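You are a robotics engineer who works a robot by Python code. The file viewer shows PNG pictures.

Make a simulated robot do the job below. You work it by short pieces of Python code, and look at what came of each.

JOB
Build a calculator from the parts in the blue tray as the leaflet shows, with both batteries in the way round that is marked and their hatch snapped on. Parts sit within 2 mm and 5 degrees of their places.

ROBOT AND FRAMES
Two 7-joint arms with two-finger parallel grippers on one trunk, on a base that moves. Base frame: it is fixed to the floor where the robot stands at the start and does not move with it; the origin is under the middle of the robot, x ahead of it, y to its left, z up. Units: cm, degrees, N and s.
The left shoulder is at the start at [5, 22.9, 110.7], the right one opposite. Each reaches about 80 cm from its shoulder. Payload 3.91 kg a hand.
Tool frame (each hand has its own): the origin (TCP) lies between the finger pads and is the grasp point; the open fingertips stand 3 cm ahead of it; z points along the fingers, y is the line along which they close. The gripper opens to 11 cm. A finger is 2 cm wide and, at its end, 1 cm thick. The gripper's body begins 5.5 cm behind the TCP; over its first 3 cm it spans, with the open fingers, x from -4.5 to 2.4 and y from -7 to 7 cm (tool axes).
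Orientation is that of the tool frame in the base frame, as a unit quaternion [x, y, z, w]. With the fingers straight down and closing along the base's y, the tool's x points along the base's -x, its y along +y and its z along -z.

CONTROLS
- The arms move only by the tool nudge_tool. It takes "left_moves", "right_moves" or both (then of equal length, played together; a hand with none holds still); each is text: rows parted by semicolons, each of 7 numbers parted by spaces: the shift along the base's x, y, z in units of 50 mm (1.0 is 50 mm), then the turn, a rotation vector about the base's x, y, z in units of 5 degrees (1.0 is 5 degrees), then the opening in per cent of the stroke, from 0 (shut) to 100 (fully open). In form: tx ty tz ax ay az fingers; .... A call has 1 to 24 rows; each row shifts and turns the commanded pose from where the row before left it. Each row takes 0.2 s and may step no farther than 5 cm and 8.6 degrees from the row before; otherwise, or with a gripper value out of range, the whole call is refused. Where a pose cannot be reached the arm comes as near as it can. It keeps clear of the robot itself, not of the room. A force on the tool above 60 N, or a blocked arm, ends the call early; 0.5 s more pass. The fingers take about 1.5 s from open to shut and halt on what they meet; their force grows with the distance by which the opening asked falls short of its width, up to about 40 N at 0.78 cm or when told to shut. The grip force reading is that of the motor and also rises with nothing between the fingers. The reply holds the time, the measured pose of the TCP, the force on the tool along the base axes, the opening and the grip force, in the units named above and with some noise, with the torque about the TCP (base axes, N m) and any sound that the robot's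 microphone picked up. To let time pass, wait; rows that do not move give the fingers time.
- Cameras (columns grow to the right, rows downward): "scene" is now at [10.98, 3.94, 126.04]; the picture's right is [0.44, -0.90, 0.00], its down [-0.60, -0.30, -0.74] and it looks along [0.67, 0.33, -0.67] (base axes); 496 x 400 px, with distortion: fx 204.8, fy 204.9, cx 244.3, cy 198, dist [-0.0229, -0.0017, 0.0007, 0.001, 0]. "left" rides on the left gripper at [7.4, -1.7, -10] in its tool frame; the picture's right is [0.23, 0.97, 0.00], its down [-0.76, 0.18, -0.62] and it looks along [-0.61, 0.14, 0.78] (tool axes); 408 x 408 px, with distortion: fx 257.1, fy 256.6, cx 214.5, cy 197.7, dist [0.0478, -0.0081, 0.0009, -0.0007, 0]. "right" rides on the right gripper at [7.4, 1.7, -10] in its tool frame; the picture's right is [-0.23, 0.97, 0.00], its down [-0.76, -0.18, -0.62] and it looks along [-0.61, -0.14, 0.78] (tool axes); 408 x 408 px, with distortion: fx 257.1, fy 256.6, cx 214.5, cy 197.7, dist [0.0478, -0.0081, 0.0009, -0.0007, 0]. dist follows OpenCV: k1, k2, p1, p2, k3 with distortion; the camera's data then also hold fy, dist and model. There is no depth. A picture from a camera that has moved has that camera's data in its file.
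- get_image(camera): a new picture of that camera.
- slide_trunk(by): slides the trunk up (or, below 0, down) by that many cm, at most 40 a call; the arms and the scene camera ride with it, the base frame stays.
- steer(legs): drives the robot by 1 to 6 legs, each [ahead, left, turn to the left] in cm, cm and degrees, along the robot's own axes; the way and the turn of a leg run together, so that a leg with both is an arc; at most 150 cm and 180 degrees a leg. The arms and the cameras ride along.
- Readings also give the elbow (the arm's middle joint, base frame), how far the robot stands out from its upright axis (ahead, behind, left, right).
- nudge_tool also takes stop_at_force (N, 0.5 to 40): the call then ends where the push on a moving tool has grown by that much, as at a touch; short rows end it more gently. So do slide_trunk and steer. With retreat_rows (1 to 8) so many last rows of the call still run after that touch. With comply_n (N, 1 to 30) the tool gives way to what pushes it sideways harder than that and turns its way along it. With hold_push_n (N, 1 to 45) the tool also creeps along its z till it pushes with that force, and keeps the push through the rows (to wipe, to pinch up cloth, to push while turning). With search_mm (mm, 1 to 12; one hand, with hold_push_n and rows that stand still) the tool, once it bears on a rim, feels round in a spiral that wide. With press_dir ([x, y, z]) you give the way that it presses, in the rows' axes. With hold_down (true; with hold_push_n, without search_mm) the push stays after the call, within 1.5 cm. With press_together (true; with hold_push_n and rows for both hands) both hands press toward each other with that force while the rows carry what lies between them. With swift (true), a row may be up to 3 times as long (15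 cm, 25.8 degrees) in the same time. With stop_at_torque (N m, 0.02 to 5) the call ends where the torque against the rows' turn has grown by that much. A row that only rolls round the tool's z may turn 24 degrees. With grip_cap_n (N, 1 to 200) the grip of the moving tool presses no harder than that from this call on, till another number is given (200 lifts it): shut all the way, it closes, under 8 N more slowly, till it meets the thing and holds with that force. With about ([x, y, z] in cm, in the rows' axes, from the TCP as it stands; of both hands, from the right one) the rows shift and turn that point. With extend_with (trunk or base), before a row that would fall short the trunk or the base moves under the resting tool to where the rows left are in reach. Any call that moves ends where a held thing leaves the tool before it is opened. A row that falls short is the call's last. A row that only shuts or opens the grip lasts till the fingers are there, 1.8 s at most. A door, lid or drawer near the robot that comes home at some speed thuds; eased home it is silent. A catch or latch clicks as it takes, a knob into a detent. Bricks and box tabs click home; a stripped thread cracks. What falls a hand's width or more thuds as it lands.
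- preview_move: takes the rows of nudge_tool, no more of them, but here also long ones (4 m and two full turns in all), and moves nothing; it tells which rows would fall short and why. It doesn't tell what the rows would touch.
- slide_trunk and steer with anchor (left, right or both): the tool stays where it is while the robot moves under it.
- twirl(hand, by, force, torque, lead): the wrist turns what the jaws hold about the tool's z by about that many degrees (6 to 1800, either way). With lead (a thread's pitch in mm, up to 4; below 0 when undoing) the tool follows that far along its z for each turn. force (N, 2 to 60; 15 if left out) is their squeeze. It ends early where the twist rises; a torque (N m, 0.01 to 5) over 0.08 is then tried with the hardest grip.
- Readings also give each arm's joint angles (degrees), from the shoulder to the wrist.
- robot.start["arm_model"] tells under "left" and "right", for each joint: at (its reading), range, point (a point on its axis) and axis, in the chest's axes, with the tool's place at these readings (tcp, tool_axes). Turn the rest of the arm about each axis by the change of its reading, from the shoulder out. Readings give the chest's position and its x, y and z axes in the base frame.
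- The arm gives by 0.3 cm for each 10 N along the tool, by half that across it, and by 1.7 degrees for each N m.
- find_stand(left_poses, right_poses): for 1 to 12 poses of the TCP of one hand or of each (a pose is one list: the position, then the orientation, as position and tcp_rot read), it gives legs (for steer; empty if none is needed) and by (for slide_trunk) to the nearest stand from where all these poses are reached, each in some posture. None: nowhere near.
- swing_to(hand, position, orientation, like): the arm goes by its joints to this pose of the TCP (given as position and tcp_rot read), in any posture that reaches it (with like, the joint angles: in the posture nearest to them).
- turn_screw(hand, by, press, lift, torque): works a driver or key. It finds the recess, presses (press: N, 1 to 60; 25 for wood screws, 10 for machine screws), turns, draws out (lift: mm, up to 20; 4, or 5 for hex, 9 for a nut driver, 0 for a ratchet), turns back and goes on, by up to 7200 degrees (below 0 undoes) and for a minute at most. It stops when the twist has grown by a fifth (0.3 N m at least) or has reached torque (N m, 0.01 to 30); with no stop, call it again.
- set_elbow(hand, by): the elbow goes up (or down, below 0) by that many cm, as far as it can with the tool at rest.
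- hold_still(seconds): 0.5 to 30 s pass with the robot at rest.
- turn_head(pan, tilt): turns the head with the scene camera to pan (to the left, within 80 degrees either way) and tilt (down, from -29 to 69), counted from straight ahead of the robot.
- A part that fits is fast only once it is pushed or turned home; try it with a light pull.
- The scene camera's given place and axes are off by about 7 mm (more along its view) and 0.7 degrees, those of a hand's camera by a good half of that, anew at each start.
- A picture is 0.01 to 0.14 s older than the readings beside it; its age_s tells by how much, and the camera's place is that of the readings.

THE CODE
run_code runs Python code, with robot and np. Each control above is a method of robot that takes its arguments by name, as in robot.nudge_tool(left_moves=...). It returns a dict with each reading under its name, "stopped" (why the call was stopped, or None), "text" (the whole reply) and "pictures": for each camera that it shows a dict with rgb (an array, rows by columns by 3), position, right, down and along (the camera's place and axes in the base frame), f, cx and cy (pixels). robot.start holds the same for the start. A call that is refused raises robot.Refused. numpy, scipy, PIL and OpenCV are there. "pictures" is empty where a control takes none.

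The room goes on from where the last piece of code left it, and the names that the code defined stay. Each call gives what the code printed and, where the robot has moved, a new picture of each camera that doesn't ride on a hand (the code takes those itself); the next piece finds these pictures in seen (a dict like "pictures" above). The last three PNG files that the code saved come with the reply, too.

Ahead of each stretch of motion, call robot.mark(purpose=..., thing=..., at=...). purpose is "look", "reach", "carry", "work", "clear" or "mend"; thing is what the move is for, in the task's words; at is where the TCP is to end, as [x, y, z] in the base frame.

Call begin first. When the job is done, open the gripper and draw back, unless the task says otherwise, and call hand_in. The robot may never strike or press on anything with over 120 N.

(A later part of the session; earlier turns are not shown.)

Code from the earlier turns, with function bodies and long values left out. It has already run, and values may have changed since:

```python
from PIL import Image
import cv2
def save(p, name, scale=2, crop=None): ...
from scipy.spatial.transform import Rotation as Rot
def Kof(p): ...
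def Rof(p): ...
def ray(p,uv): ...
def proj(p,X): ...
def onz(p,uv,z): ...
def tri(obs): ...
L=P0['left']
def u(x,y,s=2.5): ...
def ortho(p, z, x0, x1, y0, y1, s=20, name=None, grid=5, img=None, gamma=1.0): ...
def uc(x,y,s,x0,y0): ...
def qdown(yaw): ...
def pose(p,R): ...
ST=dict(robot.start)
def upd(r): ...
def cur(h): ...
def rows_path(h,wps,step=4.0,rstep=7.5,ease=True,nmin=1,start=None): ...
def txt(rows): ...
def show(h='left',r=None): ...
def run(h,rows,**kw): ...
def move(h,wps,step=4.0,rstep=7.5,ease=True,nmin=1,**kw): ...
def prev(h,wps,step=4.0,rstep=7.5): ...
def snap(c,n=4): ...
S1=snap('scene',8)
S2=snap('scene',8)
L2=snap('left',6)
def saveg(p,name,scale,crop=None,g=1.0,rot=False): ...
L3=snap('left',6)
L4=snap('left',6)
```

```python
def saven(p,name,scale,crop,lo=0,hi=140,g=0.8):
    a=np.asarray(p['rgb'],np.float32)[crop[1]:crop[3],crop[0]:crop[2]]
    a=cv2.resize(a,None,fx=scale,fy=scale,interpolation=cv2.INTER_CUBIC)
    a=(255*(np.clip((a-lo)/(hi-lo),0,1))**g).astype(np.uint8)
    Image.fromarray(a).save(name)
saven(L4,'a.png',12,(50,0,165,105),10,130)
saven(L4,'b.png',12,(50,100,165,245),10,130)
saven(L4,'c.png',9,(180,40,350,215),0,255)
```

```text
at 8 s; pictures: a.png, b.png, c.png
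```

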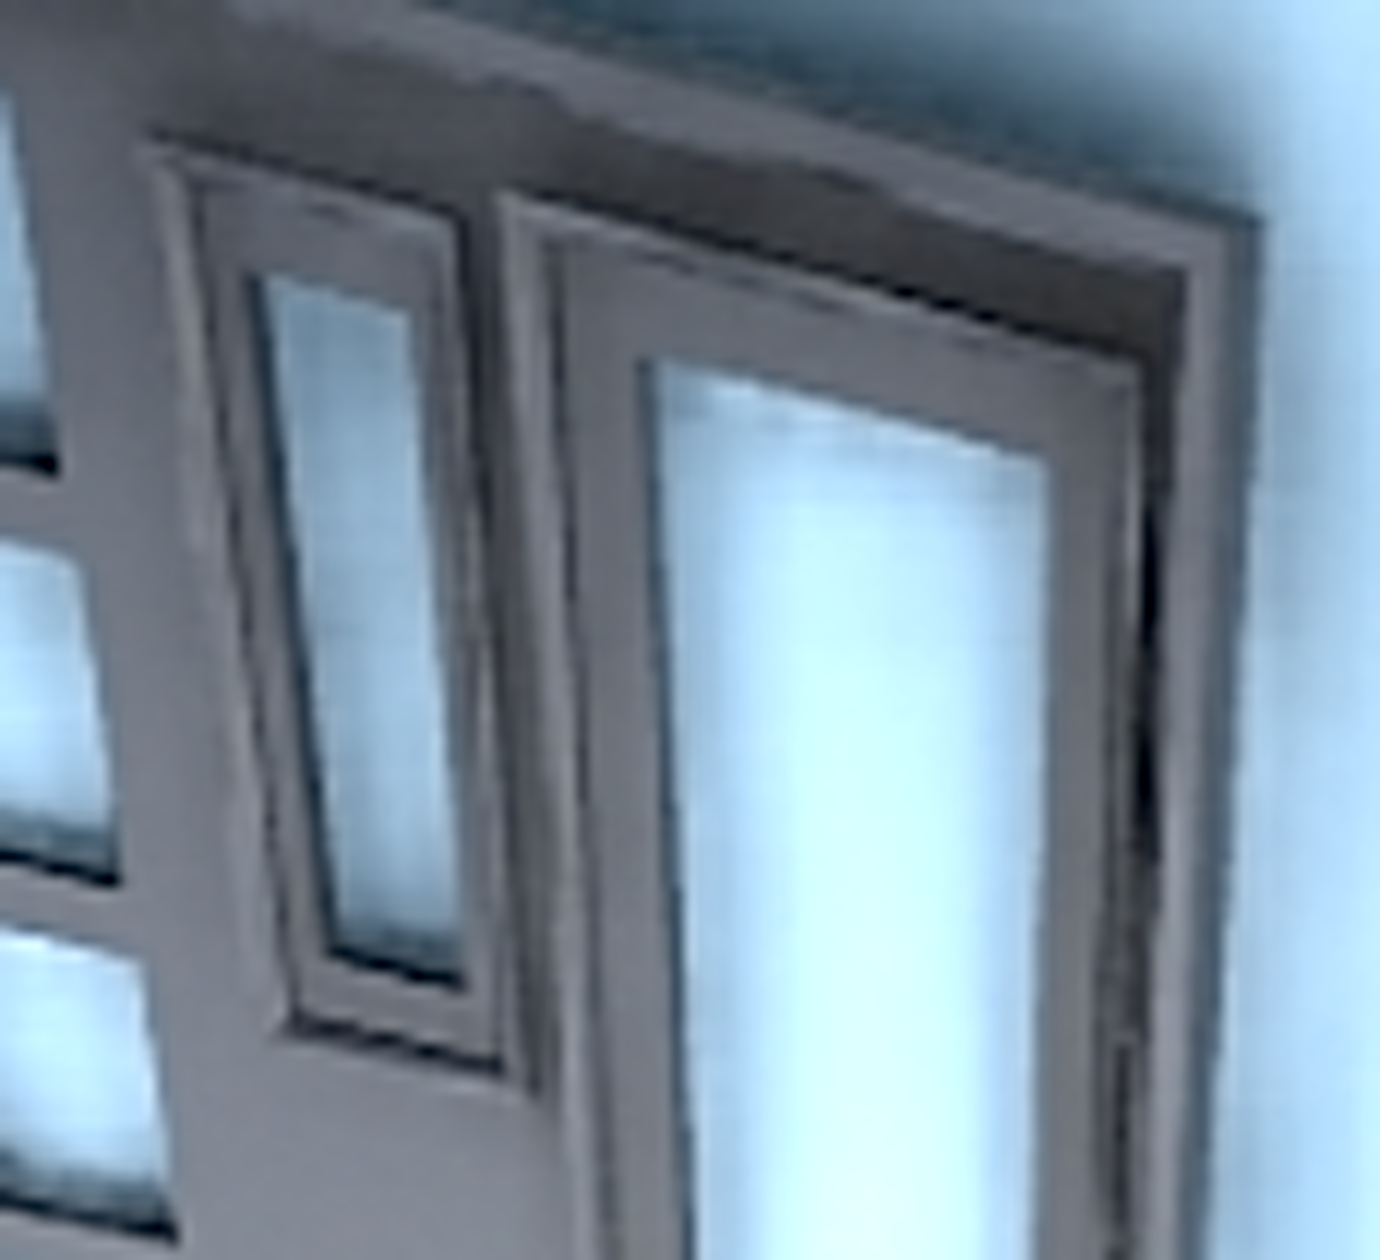

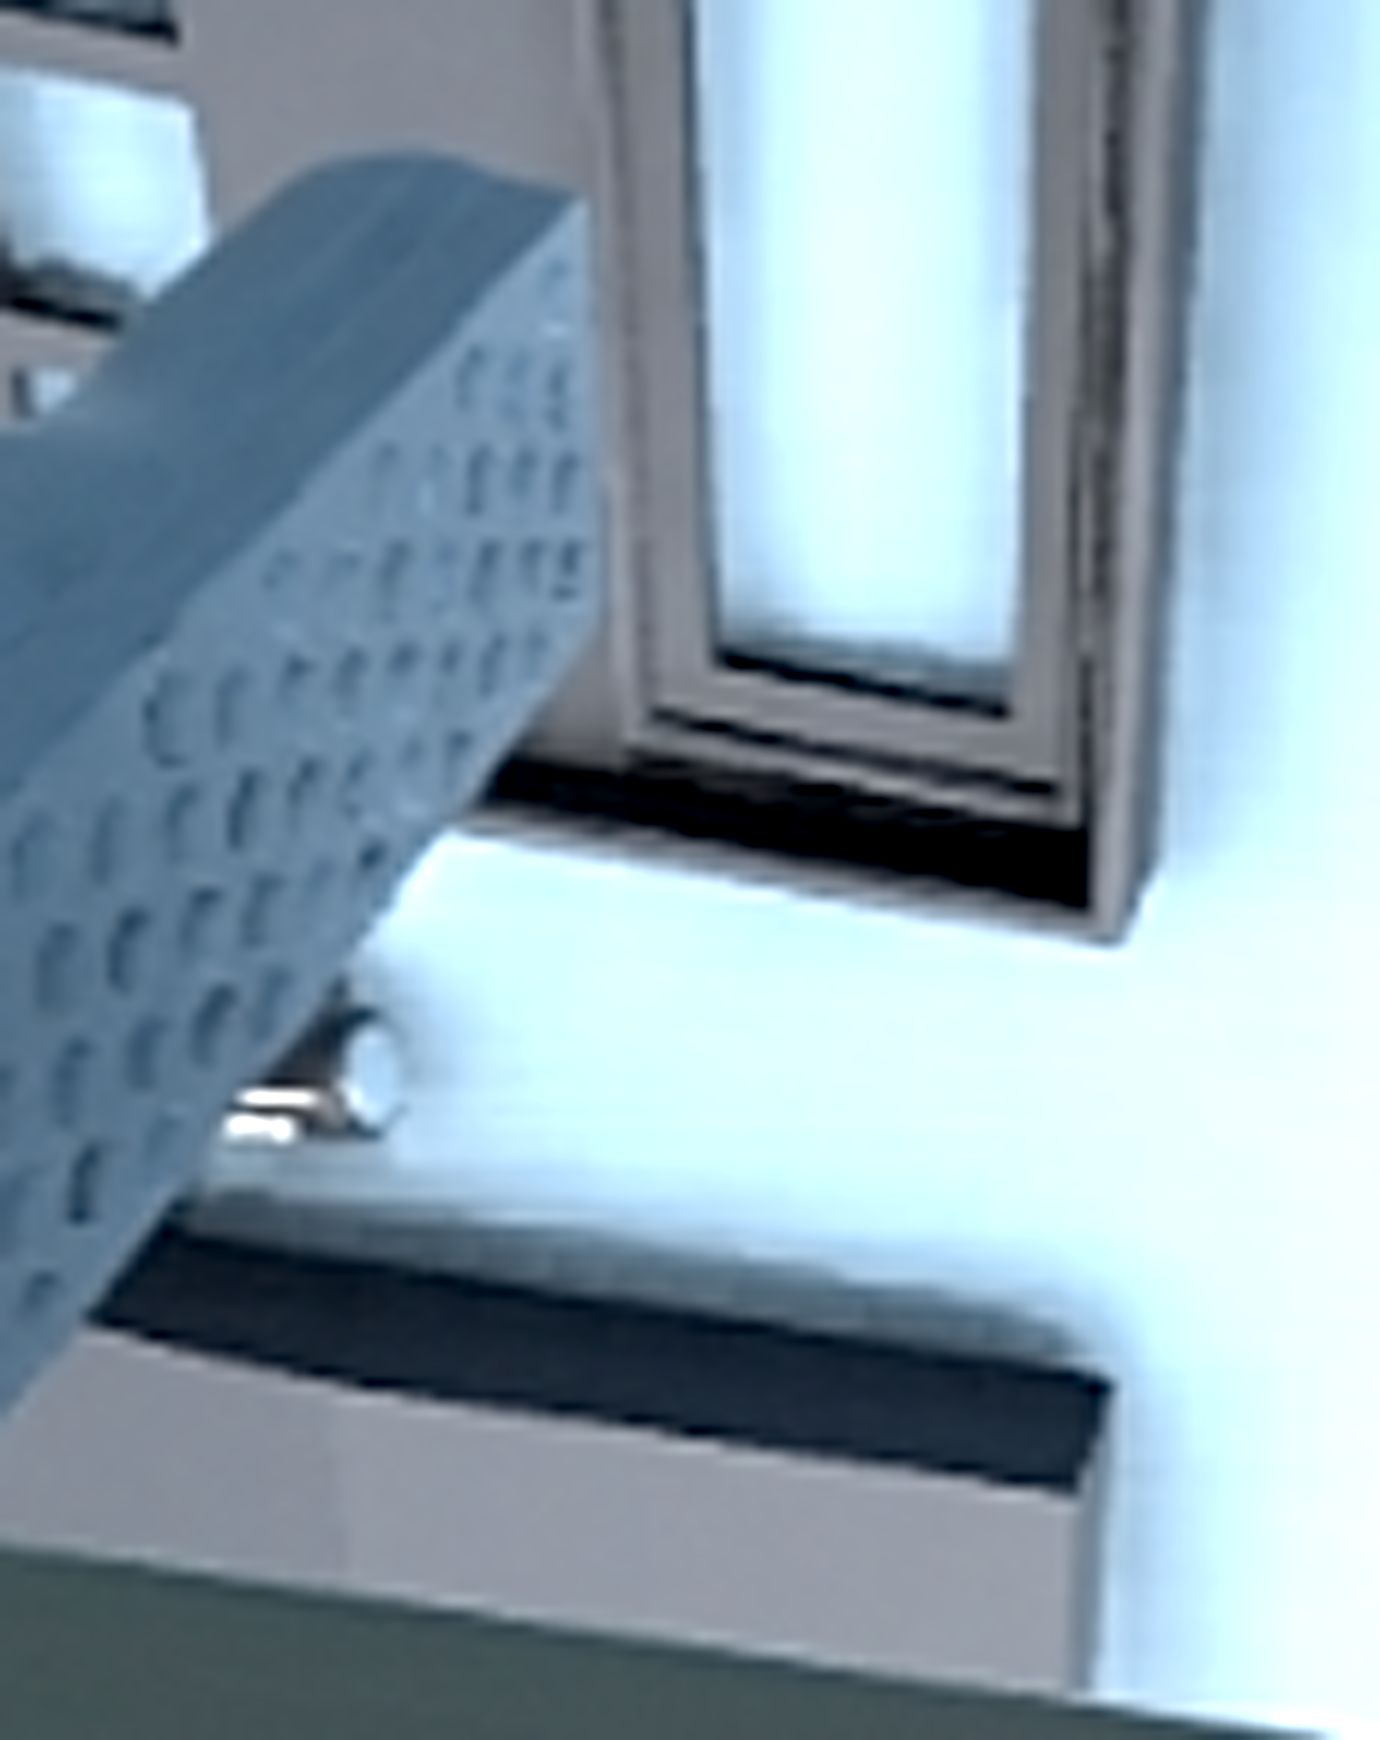

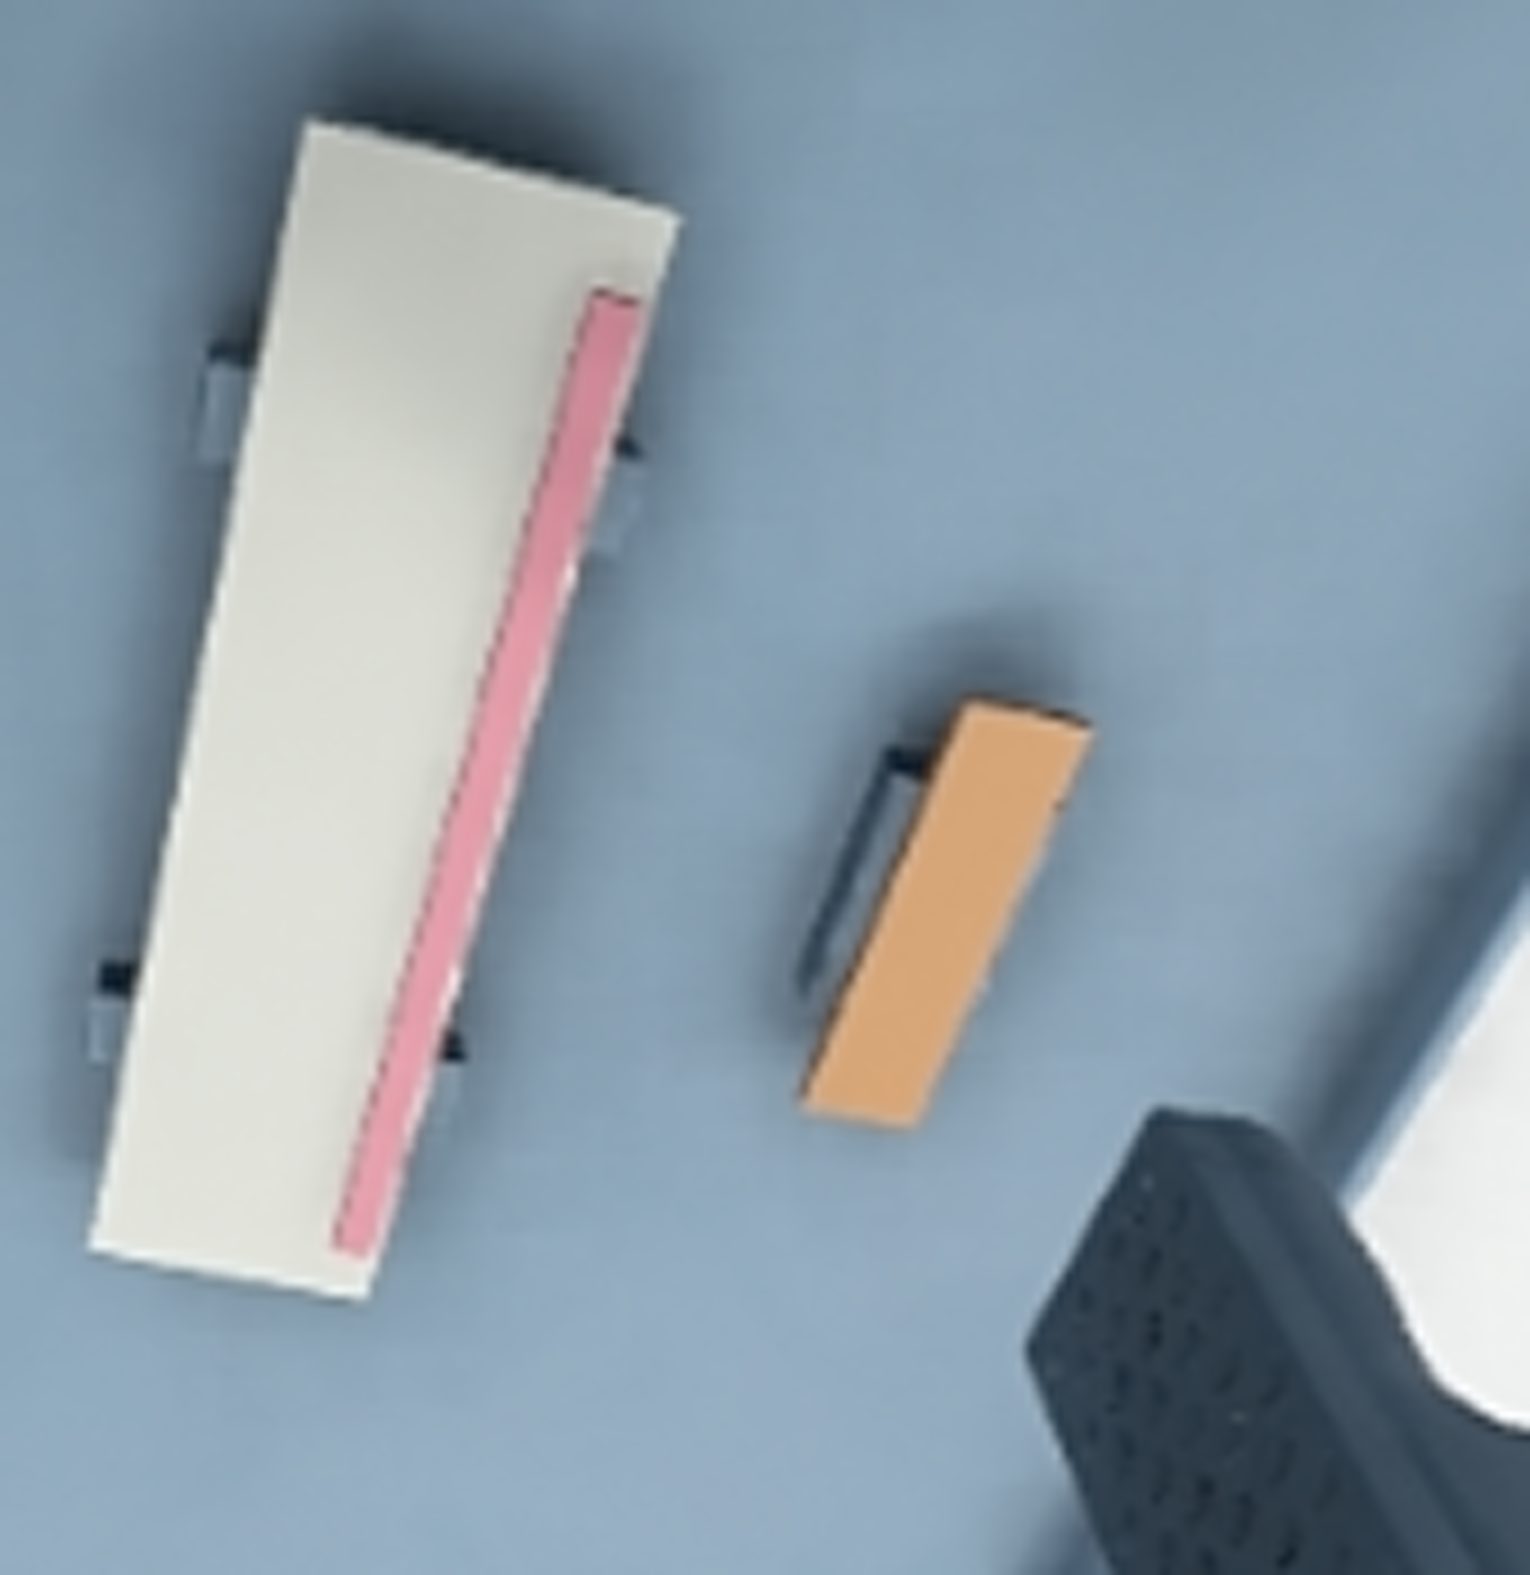

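```python
from scipy.ndimage import map_coordinates, gaussian_filter1d
from scipy.optimize import least_squares
def edge_pts(p,a,b,t0=.12,t1=.88,w=2.5,ch=None,sign=0,n=None):
    a=np.array(a,float);b=np.array(b,float);d=b-a;Ln=np.linalg.norm(d);d/=Ln;nr=np.array([-d[1],d[0]])
    im=np.asarray(p['rgb'],float); im=im.mean(2) if ch is None else im@np.array(ch,float)
    ts=np.linspace(t0,t1,n or max(4,int(Ln*(t1-t0))));ss=np.arange(-w-1,w+1.01,.1);out=[]
    C=a+ts[:,None]*d*Ln
    G=C[:,None,:]+ss[None,:,None]*nr
    V=map_coordinates(im,[G[...,1],G[...,0]],order=3,mode='nearest')
    g=gaussian_filter1d(V,5,axis=1,order=1)
    if sign==0: sign=np.sign(g[:,10:-10].mean(0)[np.argmax(abs(g[:,10:-10].mean(0)))])
    g=g*sign
    for c,gi in zip(C,g):
        if not(1<c[0]<im.shape[1]-2 and 1<c[1]<im.shape[0]-2): continue
        k=np.argmax(gi[10:-10])+10; out.append(c+ss[k]*nr)
    return np.array(out)
def und(p,uv): return cv2.undistortPoints(np.array(uv,float).reshape(-1,1,2),Kof(p),np.array(p['dist'],float)).reshape(-1,2)
def fitline(p,pts):
    x=und(p,pts)
    l=cv2.fitLine((x*250).astype(np.float32),cv2.DIST_HUBER,0.3,.001,.001).ravel()
    n=np.array([-l[1],l[0]]); return np.r_[n,-n@l[2:]/250]
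def isect(p,l1,l2):
    x=np.cross(l1,l2); x=x/x[2]
    return proj(p,p['position']+x@Rof(p)*10)
def quad(p,c,**k):
    c=[np.array(x,float) for x in c]
    for it in range(2):
        ls=[fitline(p,edge_pts(p,c[i],c[(i+1)%4],**k)) for i in range(4)]
        c=[isect(p,ls[i-1],ls[i]) for i in range(4)]
    return np.array(c)
def corner(p,c,a,b,**k):
    return isect(p,fitline(p,edge_pts(p,c,a,**k)),fitline(p,edge_pts(p,c,b,**k)))
def dot(p,uv,r=4):
    im=np.asarray(p['rgb'],float).mean(2); uv=np.array(uv,float)
    for it in range(3):
        x0,y0=np.round(uv).astype(int); sub=im[y0-r:y0+r+1,x0-r:x0+r+1]
        bg=np.median(np.r_[sub[0],sub[-1],sub[:,0],sub[:,-1]]); w=np.clip(bg-sub-.1*(bg-sub.min()),0,None)
        Y,X=np.mgrid[y0-r:y0+r+1,x0-r:x0+r+1]; uv=np.array([(w*X).sum(),(w*Y).sum()])/w.sum()
    return uv
V={'L1':L,'L2':L2,'L3':L3,'L4':L4,'S1':S1,'S2':S2}
for p in V.values():
    U_,_,Vt=np.linalg.svd(Rof(p)); p['right'],p['down'],p['along']=U_@Vt
OB=[]
def ob(v,n,uv,s=.25): OB.append((v,n,np.array(uv,float),s))
def obq(v,pre,c,s=.25,**k):
    q=quad(V[v],c,**k)
    for n,x in zip(['NL','FL','FR','NR'],q): ob(v,pre+n,x,s)
U=lambda s,*a:[u(x,y,s) for x,y in a]
red=[1,0,-.6]
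obq('L4','d',U(4,(857,214),(1022,256),(883,738),(759,715)),ch=[1,0,0])
obq('L3','d',U(4,(983,629),(1064,680),(861,898),(786,862)),ch=[1,0,0])
obq('S2','d',[uc(x,y,10,215,200) for x,y in[(387,243),(428,181),(725,283),(695,353)]],.6,ch=[1,0,0],w=1.5)
obq('L4','s',U(4,(1149,472),(1206,484),(1127,661),(1076,652)),ch=[1,0,0],w=1.5)
obq('L3','s',U(4,(1087,802),(1113,819),(1030,898),(1004,882)),ch=[1,0,0],w=1.5)
obq('L2','m',U(3,(626,329),(594,482),(365,437),(364,271)),ch=[1,0,0])
obq('S2','m',U(3,(610,641),(643,600),(724,625),(694,672)),.5,ch=[1,0,0],w=1.5)
ob('L3','mNR',corner(L3,*U(4,(1073,343),(1305,521),(1320,10)),ch=[1,0,0]))
ob('L3','mFR',corner(L3,*U(4,(1305,521),(1073,343),(1625,210)),ch=[1,0,0]))
ob('L2','dNL',corner(L2,*U(3,(195,300),(5,258),(203,360)),ch=[1,0,0]),.4)
ob('L1','mNR',corner(L,*[uc(x,y,7,30,105) for x,y in[(1043,855),(1459,883),(1040,985)]],ch=[1,0,0]))
ob('L1','mNL',corner(L,*[uc(x,y,7,30,105) for x,y in[(1459,883),(1043,855),(1425,1045)]],ch=[1,0,0]))
grn=[-.3,1,-.7]
obq('L1','p',[uc(x,y,7,30,105) for x,y in[(1590,327),(1514,670),(1037,635),(1042,278)]],.35,ch=grn)
obq('S2','p',U(3,(516,752),(570,686),(663,722),(613,797)),.5,ch=grn,w=1.5)
ob('L2','pFL',corner(L2,*U(3,(670,148),(356,64),(698,5)),ch=grn))
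ob('L2','pFR',corner(L2,*U(3,(356,64),(670,148),(355,5)),ch=grn))
ob('L3','pFR',corner(L3,*U(4,(807,150),(625,5),(885,5)),ch=grn))
# dots: row from near 0..3, column from right 0..4
D2={(0,0):(394,302),(0,1):(445,314),(0,2):(496,325),(0,3):(545,336),(0,4):(594,347),(1,0):(393,346),(1,1):(443,357),(1,2):(492,367),(1,3):(540,378),(2,0):(392,387),(2,1):(441,397),(2,2):(488,407),(2,3):(534,416),(2,4):(580,426),(3,0):(392,425),(3,1):(438,434),(3,2):(484,443),(3,3):(529,452),(3,4):(573,461)}
D3={(0,0):(1141,322),(0,1):(1213,231),(0,2):(1293,128),(1,0):(1203,372),(1,1):(1275,285),(1,2):(1357,188),(1,3):(1449,80),(2,0):(1260,418),(2,1):(1334,336),(2,2):(1417,245),(2,3):(1509,144),(3,0):(1316,462),(3,1):(1391,385),(3,2):(1474,299),(3,3):(1567,204)}
D1={(0,0):(1087,887),(0,1):(1168,892),(0,2):(1249,897),(0,3):(1329,902),(0,4):(1410,908),(1,0):(1085,935),(1,1):(1165,940),(1,2):(1243,946),(1,3):(1322,952),(2,2):(1237,993),(2,3):(1315,998),(2,4):(1390,1002)}
for k,x in D2.items(): ob('L2','k%d%d'%k,dot(L2,u(*x,3),4),.15)
for k,x in D3.items(): ob('L3','k%d%d'%k,dot(L3,u(*x,4),6),.15)
for k,x in D1.items(): ob('L1','k%d%d'%k,dot(L,uc(*x,7,30,105),3),.2)
# shell rim top corners and window corners (by eye)
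ob('L4','rFL',uc(1225,232,12,50,0),.6); ob('L4','rFR',uc(1118,947,12,50,100),.6)
ob('L3','rFL',uc(992,407,10,120,90),.6); ob('L3','rFR',uc(447,1168,10,120,90),.6); ob('L3','rNL',u(221,100,4),.7)
ob('L2','rFL',u(203,198,3),.7); ob('L1','rFL',uc(803,803,7,30,105),.7); ob('L1','rFR',uc(300,767,7,30,105),.7); ob('L1','rNL',uc(752,230,7,30,105),.7); ob('L1','rNR',uc(101,168,7,30,105),.7)
for n,x in dict(rFL=(316,326),rFR=(684,462),rNL=(66,757),rNR=(494,952)).items(): ob('S2',n,uc(*x,10,215,200),.6)
ob('L4','wFL',uc(1050,461,12,50,0),.5); ob('L4','wFR',uc(1010,720,12,50,100),.5); ob('L4','wNL',uc(642,357,12,50,0),.5); ob('L4','wNR',uc(712,668,12,50,100),.5)
for n,x in dict(wFL=(832,424),wFR=(432,1023),wNL=(662,320),wNR=(272,950)).items(): ob('L3',n,uc(*x,10,120,90),.5)
def corr(p,d):
    q=dict(p); R=Rof(p); q['position']=np.array(p['position'])+d[:3]@R
    R2=Rot.from_rotvec(np.radians(d[3:6])).as_matrix().T@R
    q['right'],q['down'],q['along']=R2; return q
def BA(extra=None,verbose=True):
    global MOUNT,PT,VC
    names=sorted({n for v,n,_,_ in OB if len({v2 for v2,n2,_,_ in OB if n2==n})>1})
    vs=sorted({v for v,_,_,_ in OB}); cams=sorted({v[0] for v in vs})
    X0=np.array([tri([(V[v],uv) for v,n2,uv,s in OB if n2==n])[0] for n in names])
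    idx={n:i for i,n in enumerate(names)}
    by={v:[(idx[n],uv,s) for v2,n,uv,s in OB if v2==v and n in idx] for v in vs}
    by={v:(np.array([a[0] for a in l]),np.array([a[1] for a in l]),np.array([a[2] for a in l])) for v,l in by.items() if l}
    vs=list(by)
    nc,nv=len(cams),len(vs)
    def un(x): return dict(zip(cams,x[:6*nc].reshape(-1,6))),dict(zip(vs,x[6*nc:6*(nc+nv)].reshape(-1,6))),x[6*(nc+nv):].reshape(-1,3)
    def f(x):
        M,D,X=un(x); r=[]
        for c in cams: r+=list(M[c]/(np.r_[[.6]*3,[.6]*3] if c=='S' else np.r_[[.3]*3,[.35]*3]))
        for v in vs:
            r+=list(D[v]/(np.r_[[.04]*3,[.06]*3] if v[1:]!='1' else np.r_[[.1]*3,[.1]*3]))
            i,uv,s=by[v]; r+=list(((proj(corr(V[v],M[v[0]]+D[v]),X[i])-uv)/s[:,None]).ravel())
        if extra: r+=list(extra(M,{n:X[i] for n,i in idx.items()}))
        return np.array(r)
    sol=least_squares(f,np.r_[np.zeros(6*(nc+nv)),X0.ravel()],loss='soft_l1',f_scale=2)
    M,D,X=un(sol.x); MOUNT=M; PT=dict(zip(names,X)); VC={v:corr(V[v],M[v[0]]+D[v]) for v in vs}
    sd=np.sqrt(np.diag(np.linalg.inv(sol.jac.T@sol.jac)))
    print('rms',np.sqrt(np.mean(sol.fun**2)))
    for i,c in enumerate(cams): print(c,np.round(M[c],3),'+-',np.round(sd[6*i:6*i+6],2))
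    for v in vs:
        i,uv,s=by[v]; print(v,np.round(D[v],3),'res',np.round(np.sqrt(np.mean((proj(VC[v],X[i])-uv)**2)),2))
    if verbose:
        for n in names: print(n,np.round(PT[n],2))
np.set_printoptions(suppress=True,linewidth=160)
BA()
```

```text
rms 0.3654662203392652
L [0.42  0.526 0.24  0.091 0.075 0.148] +- [0.11 0.23 0.27 0.16 0.19 0.2 ]
S [ 0.084 -0.116  0.577  0.204  0.227  0.668] +- [0.41 0.43 0.34 0.38 0.35 0.32]
L1 [ 0.022  0.006  0.028 -0.001  0.02  -0.026] res 0.12
L2 [ 0.016 -0.002  0.001  0.002  0.021 -0.001] res 0.06
L3 [-0.045  0.012  0.007 -0.001 -0.038 -0.012] res 0.07
L4 [ 0.028 -0.004 -0.009  0.002  0.011  0.027] res 0.06
S2 [ 0.    -0.001  0.002  0.002  0.002  0.006] res 0.27
dFL [75.9  30.93 76.38]
dFR [77.21 21.02 76.32]
dNL [73.14 30.56 76.23]
dNR [74.42 20.59 76.26]
k00 [70.32 38.11 76.36]
k01 [70.06 40.16 76.35]
k02 [69.8  42.22 76.33]
k03 [69.63 44.29 76.05]
k04 [69.28 46.35 76.35]
k10 [72.15 38.34 76.36]
k11 [71.93 40.4  76.28]
k12 [71.62 42.45 76.38]
k13 [71.37 44.51 76.34]
k20 [74.02 38.57 76.3 ]
k21 [73.73 40.63 76.36]
k22 [73.46 42.69 76.37]
k23 [73.22 44.75 76.33]
k24 [72.98 46.83 76.29]
k30 [75.82 38.82 76.4 ]
k31 [75.61 40.87 76.3 ]
k32 [75.31 42.93 76.35]
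k33 [75.06 44.99 76.34]
mFL [75.56 48.33 76.41]
mFR [76.98 37.79 76.29]
mNL [68.17 47.38 76.24]
mNR [69.52 36.83 76.29]
pFL [61.45 46.76 75.89]
pFR [62.88 35.7  75.89]
pNL [52.39 45.58 75.86]
pNR [53.76 34.53 75.95]
rFL [69.06 30.9  76.21]
rFR [70.55 19.22 76.27]
rNL [54.05 28.92 76.09]
rNR [55.52 17.29 76.2 ]
sFL [80.94 28.52 76.17]
sFR [81.42 24.59 76.23]
sNL [79.76 28.43 76.28]
sNR [80.35 24.38 76.15]
wFL [68.22 29.45 75.36]
wFR [69.41 20.4  75.55]
wNL [66.2  29.21 75.55]
wNR [67.38 20.13 75.61]
at 8 s; pictures: none, as the robot has not moved
```

```python
def toolcam(p):
    t,R=p['tcp']; q=dict(p); q['position']=R.inv().apply(p['position']-t)
    for k in('right','down','along'): q[k]=R.inv().apply(p[k])
    return q
tc=[toolcam(p) for p in (L2,L3,L4)]
for t in tc: print(np.round(t['position'],3),np.round(Rof(t),4).ravel())
TC=dict(tc[2]); TC['position']=np.mean([t['position'] for t in tc],0)
U_,_,Vt=np.linalg.svd(np.mean([Rof(t) for t in tc],0)); TC['right'],TC['down'],TC['along']=U_@Vt
tips={'Ln':corner(L2,*U(3,(297,348),(301,448),(255,337)),w=1.5),'Lf':corner(L2,*U(3,(301,450),(297,350),(245,525)),w=1.5),
 'Rn':corner(L4,*[uc(x,y,9,180,40) for x,y in [(1152,1108),(1024,1350),(1250,1116)]],w=1.5),'Rf':corner(L4,*[uc(x,y,9,180,40) for x,y in [(1024,1350),(1152,1108),(1110,1570)]],w=1.5)}
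print(tips, uc(585,197,12,50,100),uc(598,610,12,50,100))
for nm,c in (('nom',TC),('fit',corr(TC,MOUNT['L']))):
    for k,uv in tips.items():
        d=ray(c,uv); y=5.485*(1 if k[0]=='R' else -1)
        print(nm,k,np.round(onz(c,uv,3.0),2),np.round(c['position']+d*(y-c['position'][1])/d[1],2))
```

```text
[  7.262  -1.753 -10.27 ] [ 0.227   0.9739  0.0011 -0.7615  0.1782 -0.6232 -0.6071  0.1406  0.7821]
[  7.259  -1.619 -10.089] [ 0.2259  0.9741  0.0018 -0.7632  0.1781 -0.6211 -0.6054  0.139   0.7837]
[  7.287  -1.738 -10.06 ] [ 0.2279  0.9737  0.0019 -0.7616  0.1795 -0.6227 -0.6066  0.1405  0.7825]
{'Ln': array([ 98.24845812, 115.89155285]), 'Lf': array([ 99.99933732, 150.40433275]), 'Rn': array([307.58722393, 162.42564494]), 'Rf': array([293.02147035, 189.33307385])} (98.29166666666666, 115.95833333333333) (99.375, 150.375)
nom Ln [ 0.99 -6.41  3.  ] [ 2.22 -5.48  0.41]
nom Lf [-1.05 -6.42  3.  ] [ 0.6  -5.48  0.39]
nom Rn [0.91 5.35 3.  ] [0.79 5.48 3.25]
nom Rf [-1.11  5.34  3.  ] [-1.29  5.48  3.27]
fit Ln [ 0.51 -5.9   3.  ] [ 1.06 -5.48  1.85]
fit Lf [-1.54 -5.9   3.  ] [-0.8  -5.48  1.82]
fit Rn [0.41 5.98 3.  ] [0.86 5.48 2.07]
fit Rf [-1.63  5.97  3.  ] [-1.06  5.48  2.1 ]
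at 8 s; pictures: none, as the robot has not moved
```

```python
class Fr:
    def __init__(s,x,y,yaw): s.o=np.array([x,y,0.]); s.yaw=yaw; s.R=Rot.from_euler('z',yaw,degrees=True)
    def w(s,P): return s.R.apply(np.array(P,float))+s.o
    def l(s,P): return s.R.inv().apply(np.array(P,float)-s.o)
    def __repr__(s): return 'Fr(%.3f,%.3f,%.2f)'%(s.o[0],s.o[1],s.yaw)
def rectfr(P):
    NL,FL,FR,NR=[np.array(x) for x in P]; c=(NL+FL+FR+NR)/4
    a=(FL-NL+FR-NR)[:2]/2; b=(FL-FR+NL-NR)[:2]/2
    v=a*np.linalg.norm(a)+np.array([b[1],-b[0]])*np.linalg.norm(b)
    return Fr(c[0],c[1],np.degrees(np.arctan2(v[1],v[0]))),round(np.linalg.norm(a),3),round(np.linalg.norm(b),3),round(c[2],3)
C4=['NL','FL','FR','NR']
for k in 'dsmprw': print(k,rectfr([PT[k+n] for n in C4]))
SH=rectfr([PT['r'+n] for n in C4])[0]
def infr(p,F):
    q=dict(p); q['position']=F.l(p['position'])
    for k in('right','down','along'): q[k]=F.R.inv().apply(p[k])
    return q
def boost(p,lo=10,hi=150):
    q=dict(p); q['rgb']=np.clip((np.asarray(p['rgb'],float)-lo)/(hi-lo),0,1)*255; return q
ortho(boost(infr(VC['L4'],SH)),75.6,1,8.5,-6.5,6.5,110,'a.png',grid=1);
ortho(boost(infr(VC['L3'],SH)),75.6,-8.5,8.5,-6.5,6.5,80,'b.png',grid=1);
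print(infr(VC['L4'],SH)['position'],infr(VC['L3'],SH)['position'])
# heights
for nm,a,b in [('rail bottom',uc(212,340,9,180,40),uc(1128,735,10,120,90)),('rail top',uc(206,362,9,180,40),uc(1130,762,10,120,90)),('srail bottom',uc(885,745,9,180,40),uc(1449,1097,10,120,90)),('srail top',uc(897,773,9,180,40),uc(1457,1120,10,120,90)),('shell bottom FL',uc(1268,218,12,50,0),uc(987,368,10,120,90))]:
    print(nm,tri([(VC['L4'],a),(VC['L3'],b)]))
```

```text
d (Fr(75.168,25.774,7.45), np.float64(2.806), np.float64(10.023), np.float64(76.295))
s (Fr(80.619,26.478,7.62), np.float64(1.13), np.float64(4.025), np.float64(76.206))
m (Fr(72.556,42.584,7.43), np.float64(7.492), np.float64(10.64), np.float64(76.31))
p (Fr(57.618,40.643,7.28), np.float64(9.163), np.float64(11.137), np.float64(75.898))
r (Fr(62.295,24.082,7.34), np.float64(15.15), np.float64(11.753), np.float64(76.191))
w (Fr(67.801,24.799,7.41), np.float64(2.042), np.float64(9.141), np.float64(75.517))
[10.94315864  8.04951153 95.25374354] [  1.30938034  14.42311776 100.30124798]
rail bottom (array([73.008842  , 28.75382649, 75.42516269]), [array([ 0.2, -0.3]), array([-0.2,  0.1])])
rail top (array([72.99135774, 28.74156448, 76.01579937]), [array([ 0.3, -0.5]), array([-0.3,  0.2])])
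srail bottom (array([79.67398547, 27.5751706 , 75.30918063]), [array([ 0.1, -0.1]), array([-0.1,  0. ])])
srail top (array([79.78623804, 27.50566347, 75.62725209]), [array([ 0.4, -0.4]), array([-0.3,  0.1])])
shell bottom FL (array([69.08389149, 30.87608062, 75.14384621]), [array([-0.2,  0.3]), array([ 0.2, -0.1])])
at 8 s; pictures: a.png, b.png
```

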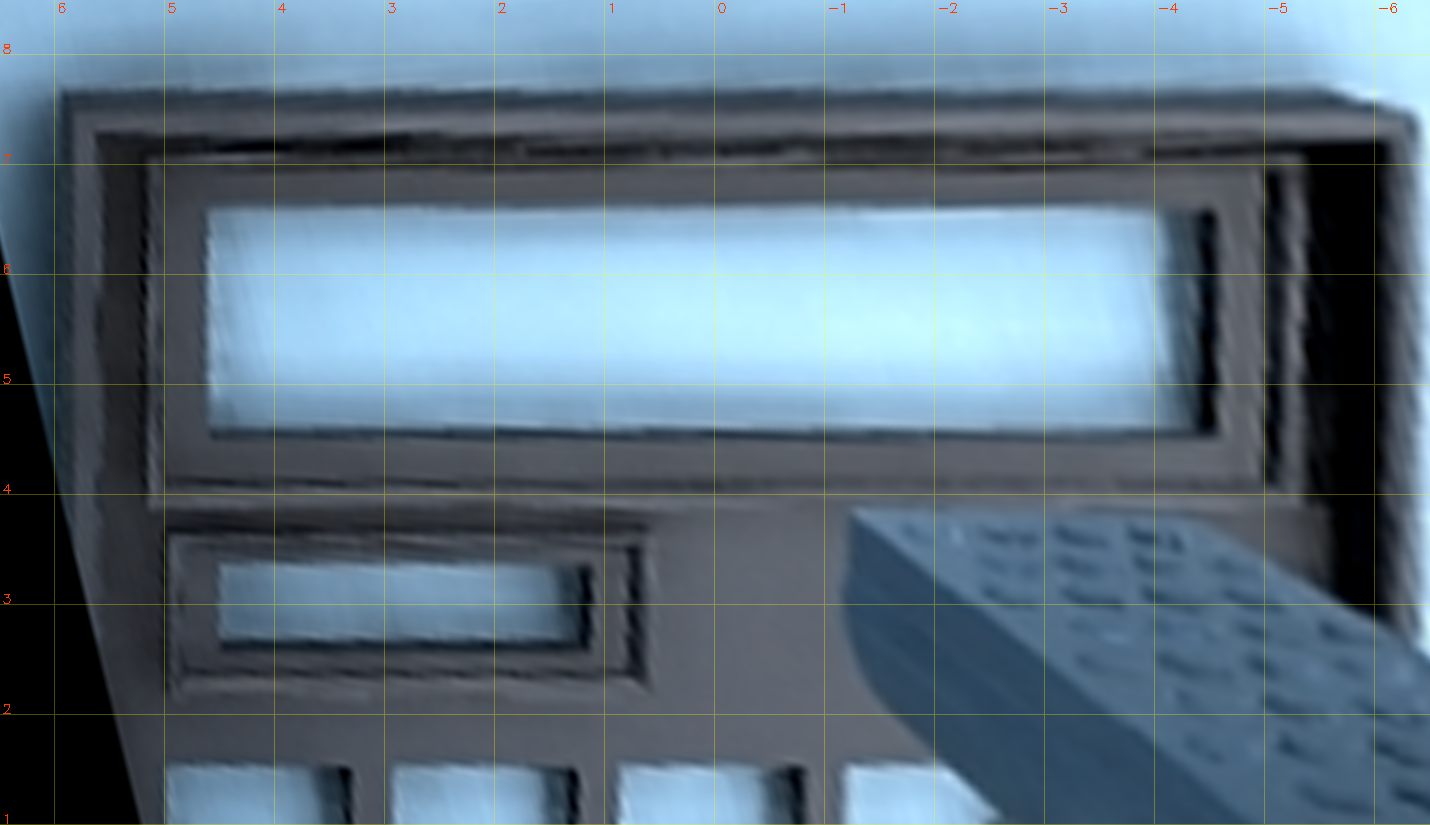

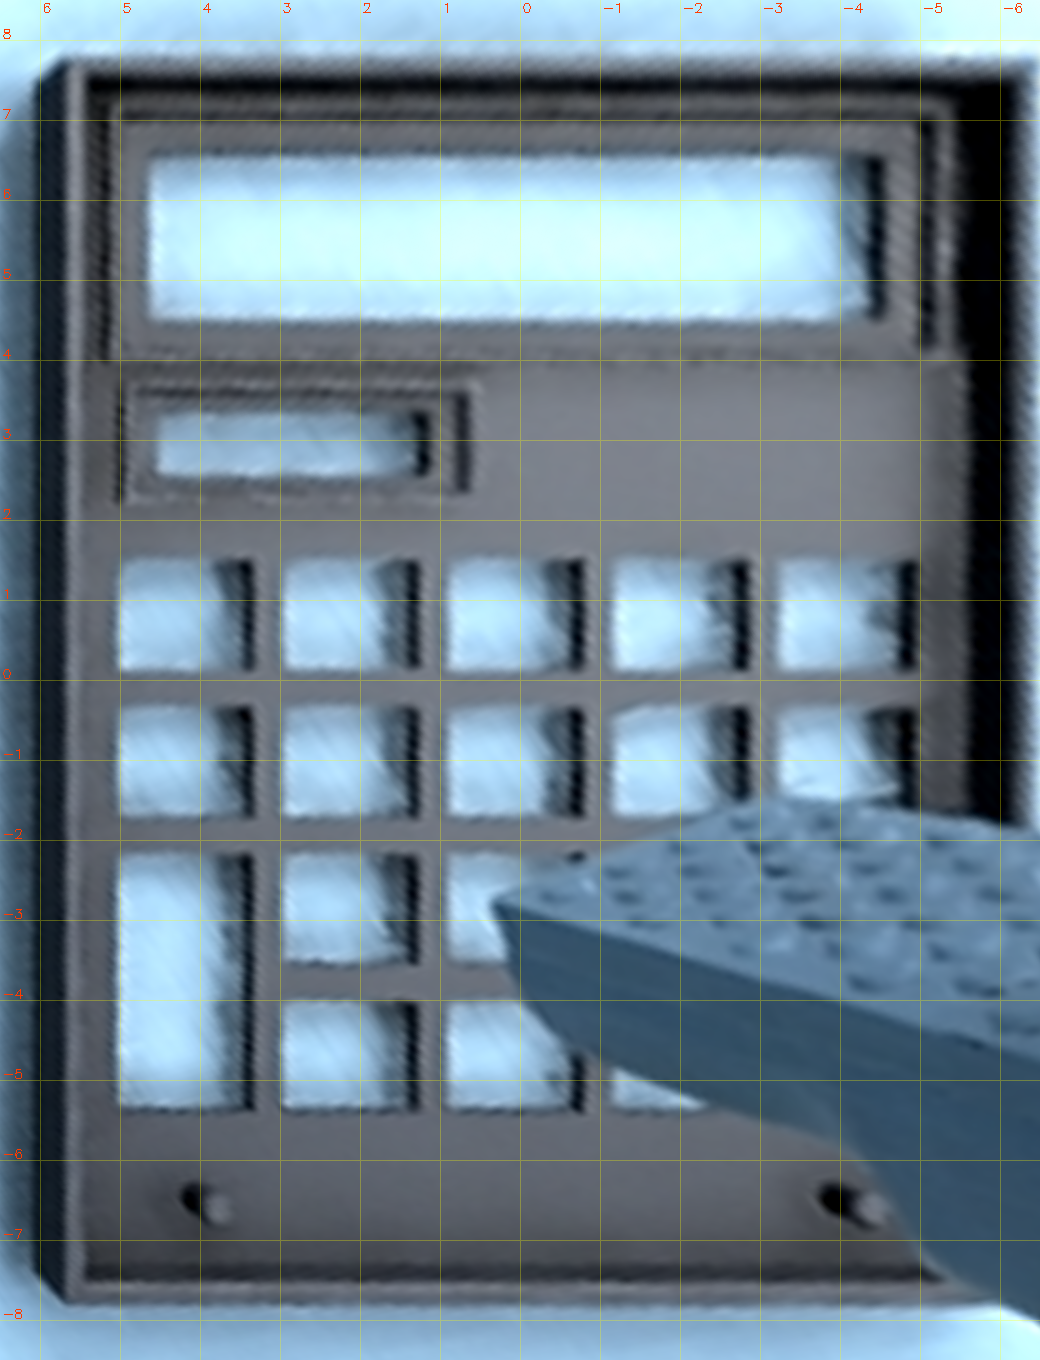

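```python
r=robot.get_image(camera='left'); print(r['text'], r.keys())
DS=rectfr([PT['d'+n] for n in C4])[0]
g=DS.w([0,.55,80.3])
move('left',[(g,qdown(DS.yaw-90),38)],step=1.0)
L5=snap('left',6); saveg(L5,'a.png',4,(0,0,408,290),.8)
print(g, toolcam(L5)['position'])
```

```text
taken dict_keys(['stopped', 'text', 'taken', 'pictures'])
t 10.0 left pos [75.12 26.49 80.24] rotvec [ -0.25   0.13 -82.71] F [1.0, -0.1, 0.2] T [0.01, -0.01, 0.03] w 4.23 gf 0.1 stopped None
  | left joints allow a turn about the tool's z of: [130.0, -240.0]
[75.09629507 26.3188795  80.3       ] [  7.43909121  -1.70153364 -10.20123547]
at 10 s; pictures: scene, a.png
```

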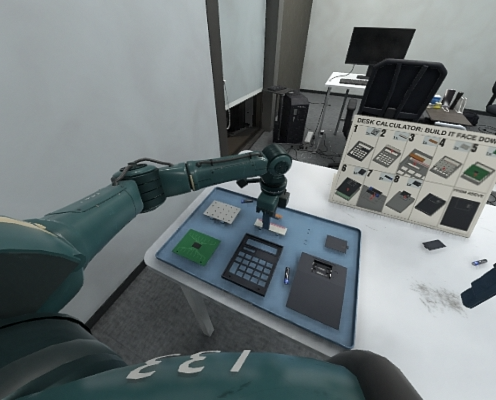

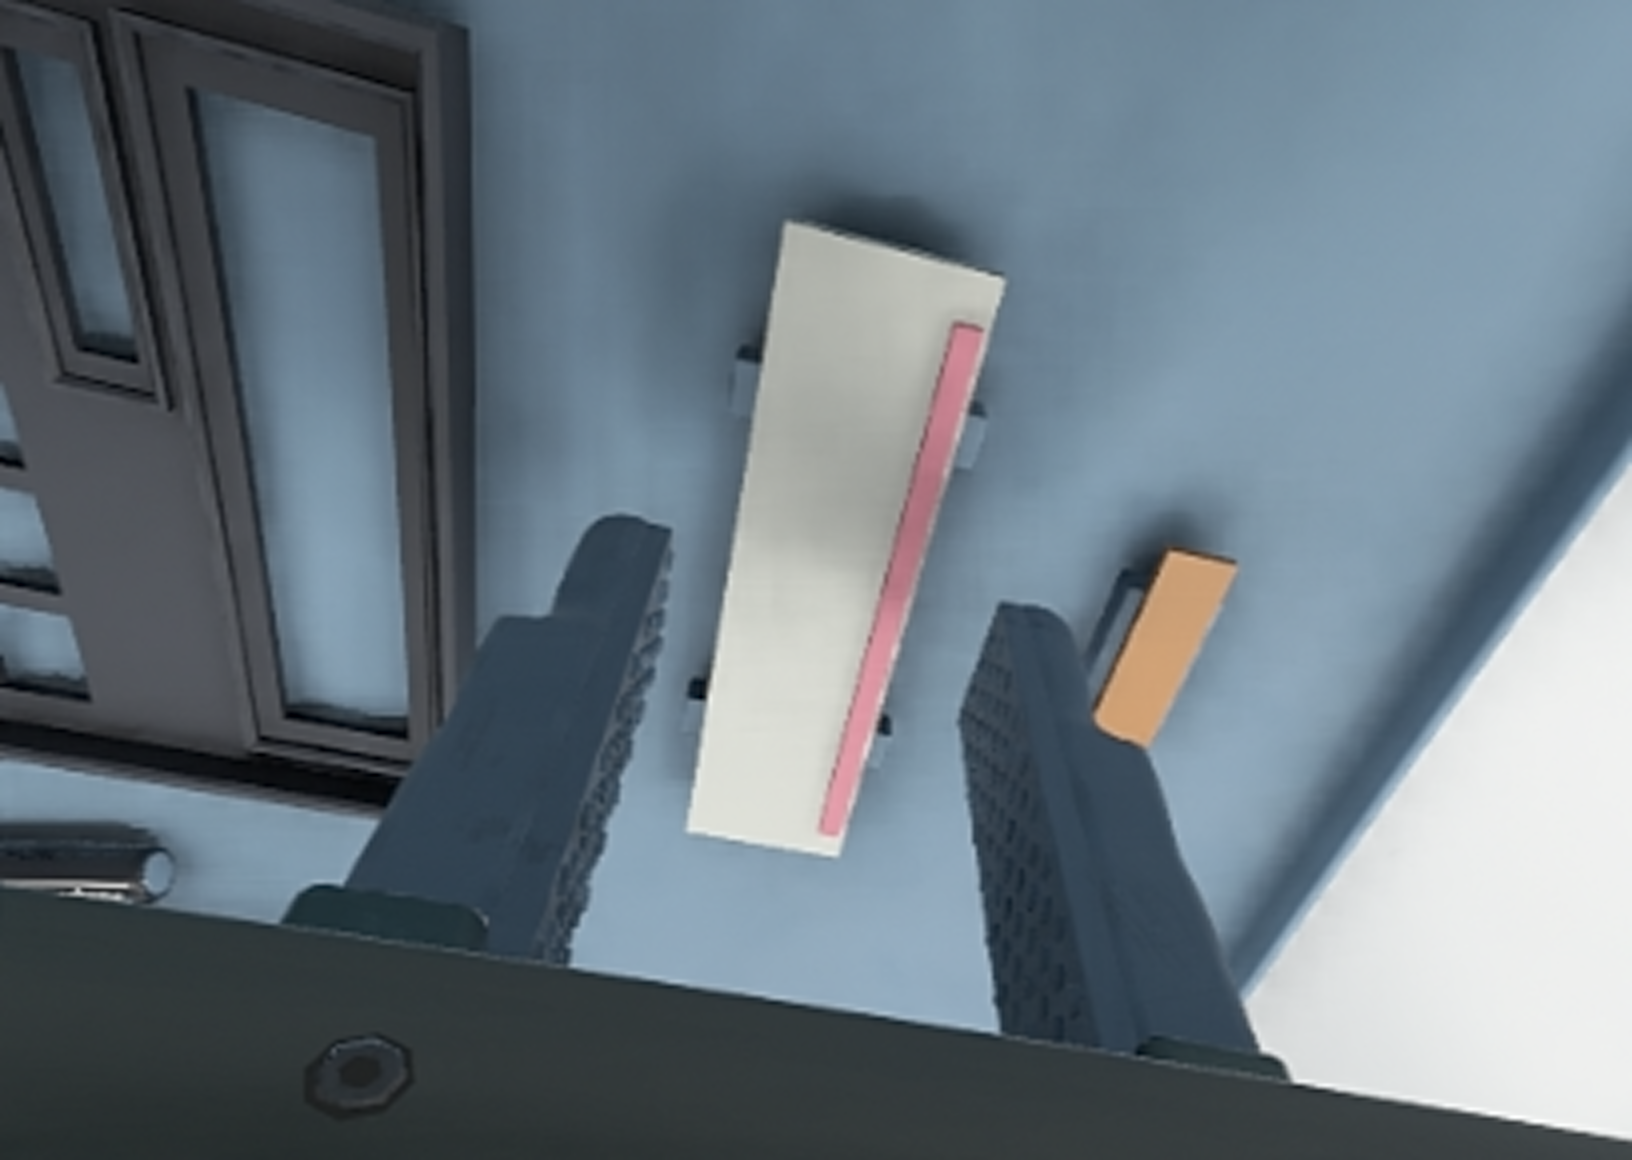

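```python
ps=[robot.get_image(camera='left')['pictures']['left'] for i in range(8)]
print(np.array([np.r_[p['position'],p['along'],p['right']] for p in ps]))
r=robot.preview_move(left_moves='0 0 0 0 0 0 38'); print(r.keys(), r['text'])
def addv(n,p):
    U_,_,Vt=np.linalg.svd(Rof(p)); p['right'],p['down'],p['along']=U_@Vt; V[n]=p
addv('L5',L5)
obq('L5','d',U(4,(785,220),(1005,276),(840,857),(687,831)),ch=[1,0,0])
obq('L5','s',U(4,(1168,549),(1237,564),(1149,745),(1088,732)),ch=[1,0,0],w=1.5); OB[:]=[o for o in OB if not(o[0]=='L5' and o[1] in('sFR','sNR'))]
for n,x in dict(wFL=(377,137),wFR=(408,740),wNL=(187,86),wNR=(283,717),rFL=(438,28)).items(): ob('L5',n,u(*x,4),.5)
BA(verbose=False)
for k in 'dsmprw': print(k,rectfr([PT[k+n] for n in C4]))
tips5={'Ln':corner(L5,*U(4,(671,529),(640,519),(672,580)),w=1.5),'Rn':corner(L5,*U(4,(1000,602),(959,715),(1040,606)),w=1.5),'Rf':corner(L5,*U(4,(958,718),(1000,602),(975,850)),w=1.5)}
c=corr(TC,MOUNT['L'])
for k in tips5:
    s=1 if k[0]=='R' else -1
    c1=dict(c);c1['position']=c['position']-[0,s*10.97/2,0]; c2=dict(c); c2['position']=c['position']-[0,s*4.2/2,0]
    print(k,tri([(c1,tips[k]),(c2,tips5[k])]))
print(c['position'])
saven(L5,'a.png',14,(170,45,265,125),0,255)
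saven(L5,'b.png',12,(120,115,320,200),0,200)
```

```text
[[72.53   33.67   90.44    0.2143 -0.5835 -0.7833  0.9378  0.3471 -0.0019]
 [72.53   33.67   90.44    0.2143 -0.5835 -0.7833  0.9378  0.3471 -0.0019]
 [72.53   33.67   90.44    0.2143 -0.5835 -0.7833  0.9378  0.3471 -0.0019]
 [72.53   33.67   90.44    0.2143 -0.5835 -0.7833  0.9378  0.3471 -0.0019]
 [72.53   33.67   90.44    0.2143 -0.5835 -0.7833  0.9378  0.3471 -0.0019]
 [72.53   33.67   90.44    0.2143 -0.5835 -0.7833  0.9378  0.3471 -0.0019]
 [72.53   33.67   90.44    0.2143 -0.5835 -0.7833  0.9378  0.3471 -0.0019]
 [72.53   33.67   90.44    0.2143 -0.5835 -0.7833  0.9378  0.3471 -0.0019]]
dict_keys(['stopped', 'text', 'every row is in reach', 'pictures']) every row is in reach
rms 0.42157629819010334
L [0.381 0.594 0.233 0.174 0.18  0.058] +- [0.11 0.24 0.27 0.15 0.19 0.19]
S [ 0.069 -0.122  0.746  0.263  0.171  0.558] +- [0.4  0.44 0.34 0.39 0.35 0.31]
L1 [-0.005  0.049  0.046 -0.032  0.001 -0.026] res 0.13
L2 [ 0.015 -0.006 -0.004  0.006  0.016  0.006] res 0.06
L3 [-0.024  0.005 -0.003  0.002 -0.022 -0.007] res 0.09
L4 [ 0.035 -0.043 -0.076  0.042  0.008  0.044] res 0.13
L5 [-0.018  0.044  0.085 -0.032  0.002 -0.03 ] res 0.12
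S2 [ 0.    -0.001  0.003  0.003  0.002  0.005] res 0.28
d (Fr(75.125,25.876,7.55), np.float64(2.787), np.float64(9.956), np.float64(76.455))
s (Fr(80.556,26.584,7.61), np.float64(1.129), np.float64(4.001), np.float64(76.352))
m (Fr(72.510,42.597,7.57), np.float64(7.458), np.float64(10.607), np.float64(76.44))
p (Fr(57.629,40.633,7.35), np.float64(9.131), np.float64(11.11), np.float64(76.024))
r (Fr(62.310,24.154,7.50), np.float64(15.099), np.float64(11.712), np.float64(76.348))
w (Fr(67.799,24.907,7.54), np.float64(2.032), np.float64(9.076), np.float64(75.7))
Ln (array([ 0.7809257 , -0.17722654,  2.27140911]), [array([-0. ,  0.3]), array([ 0. , -0.2])])
Rn (array([0.7868142 , 0.04498267, 2.1404574 ]), [array([ 0. , -0.1]), array([-0. ,  0.1])])
Rf (array([-1.12136725,  0.04327252,  2.17132916]), [array([ 0.1, -0.4]), array([-0.1,  0.4])])
[  6.76216589  -1.19352128 -10.32612961]
at 10 s; pictures: scene, a.png
```

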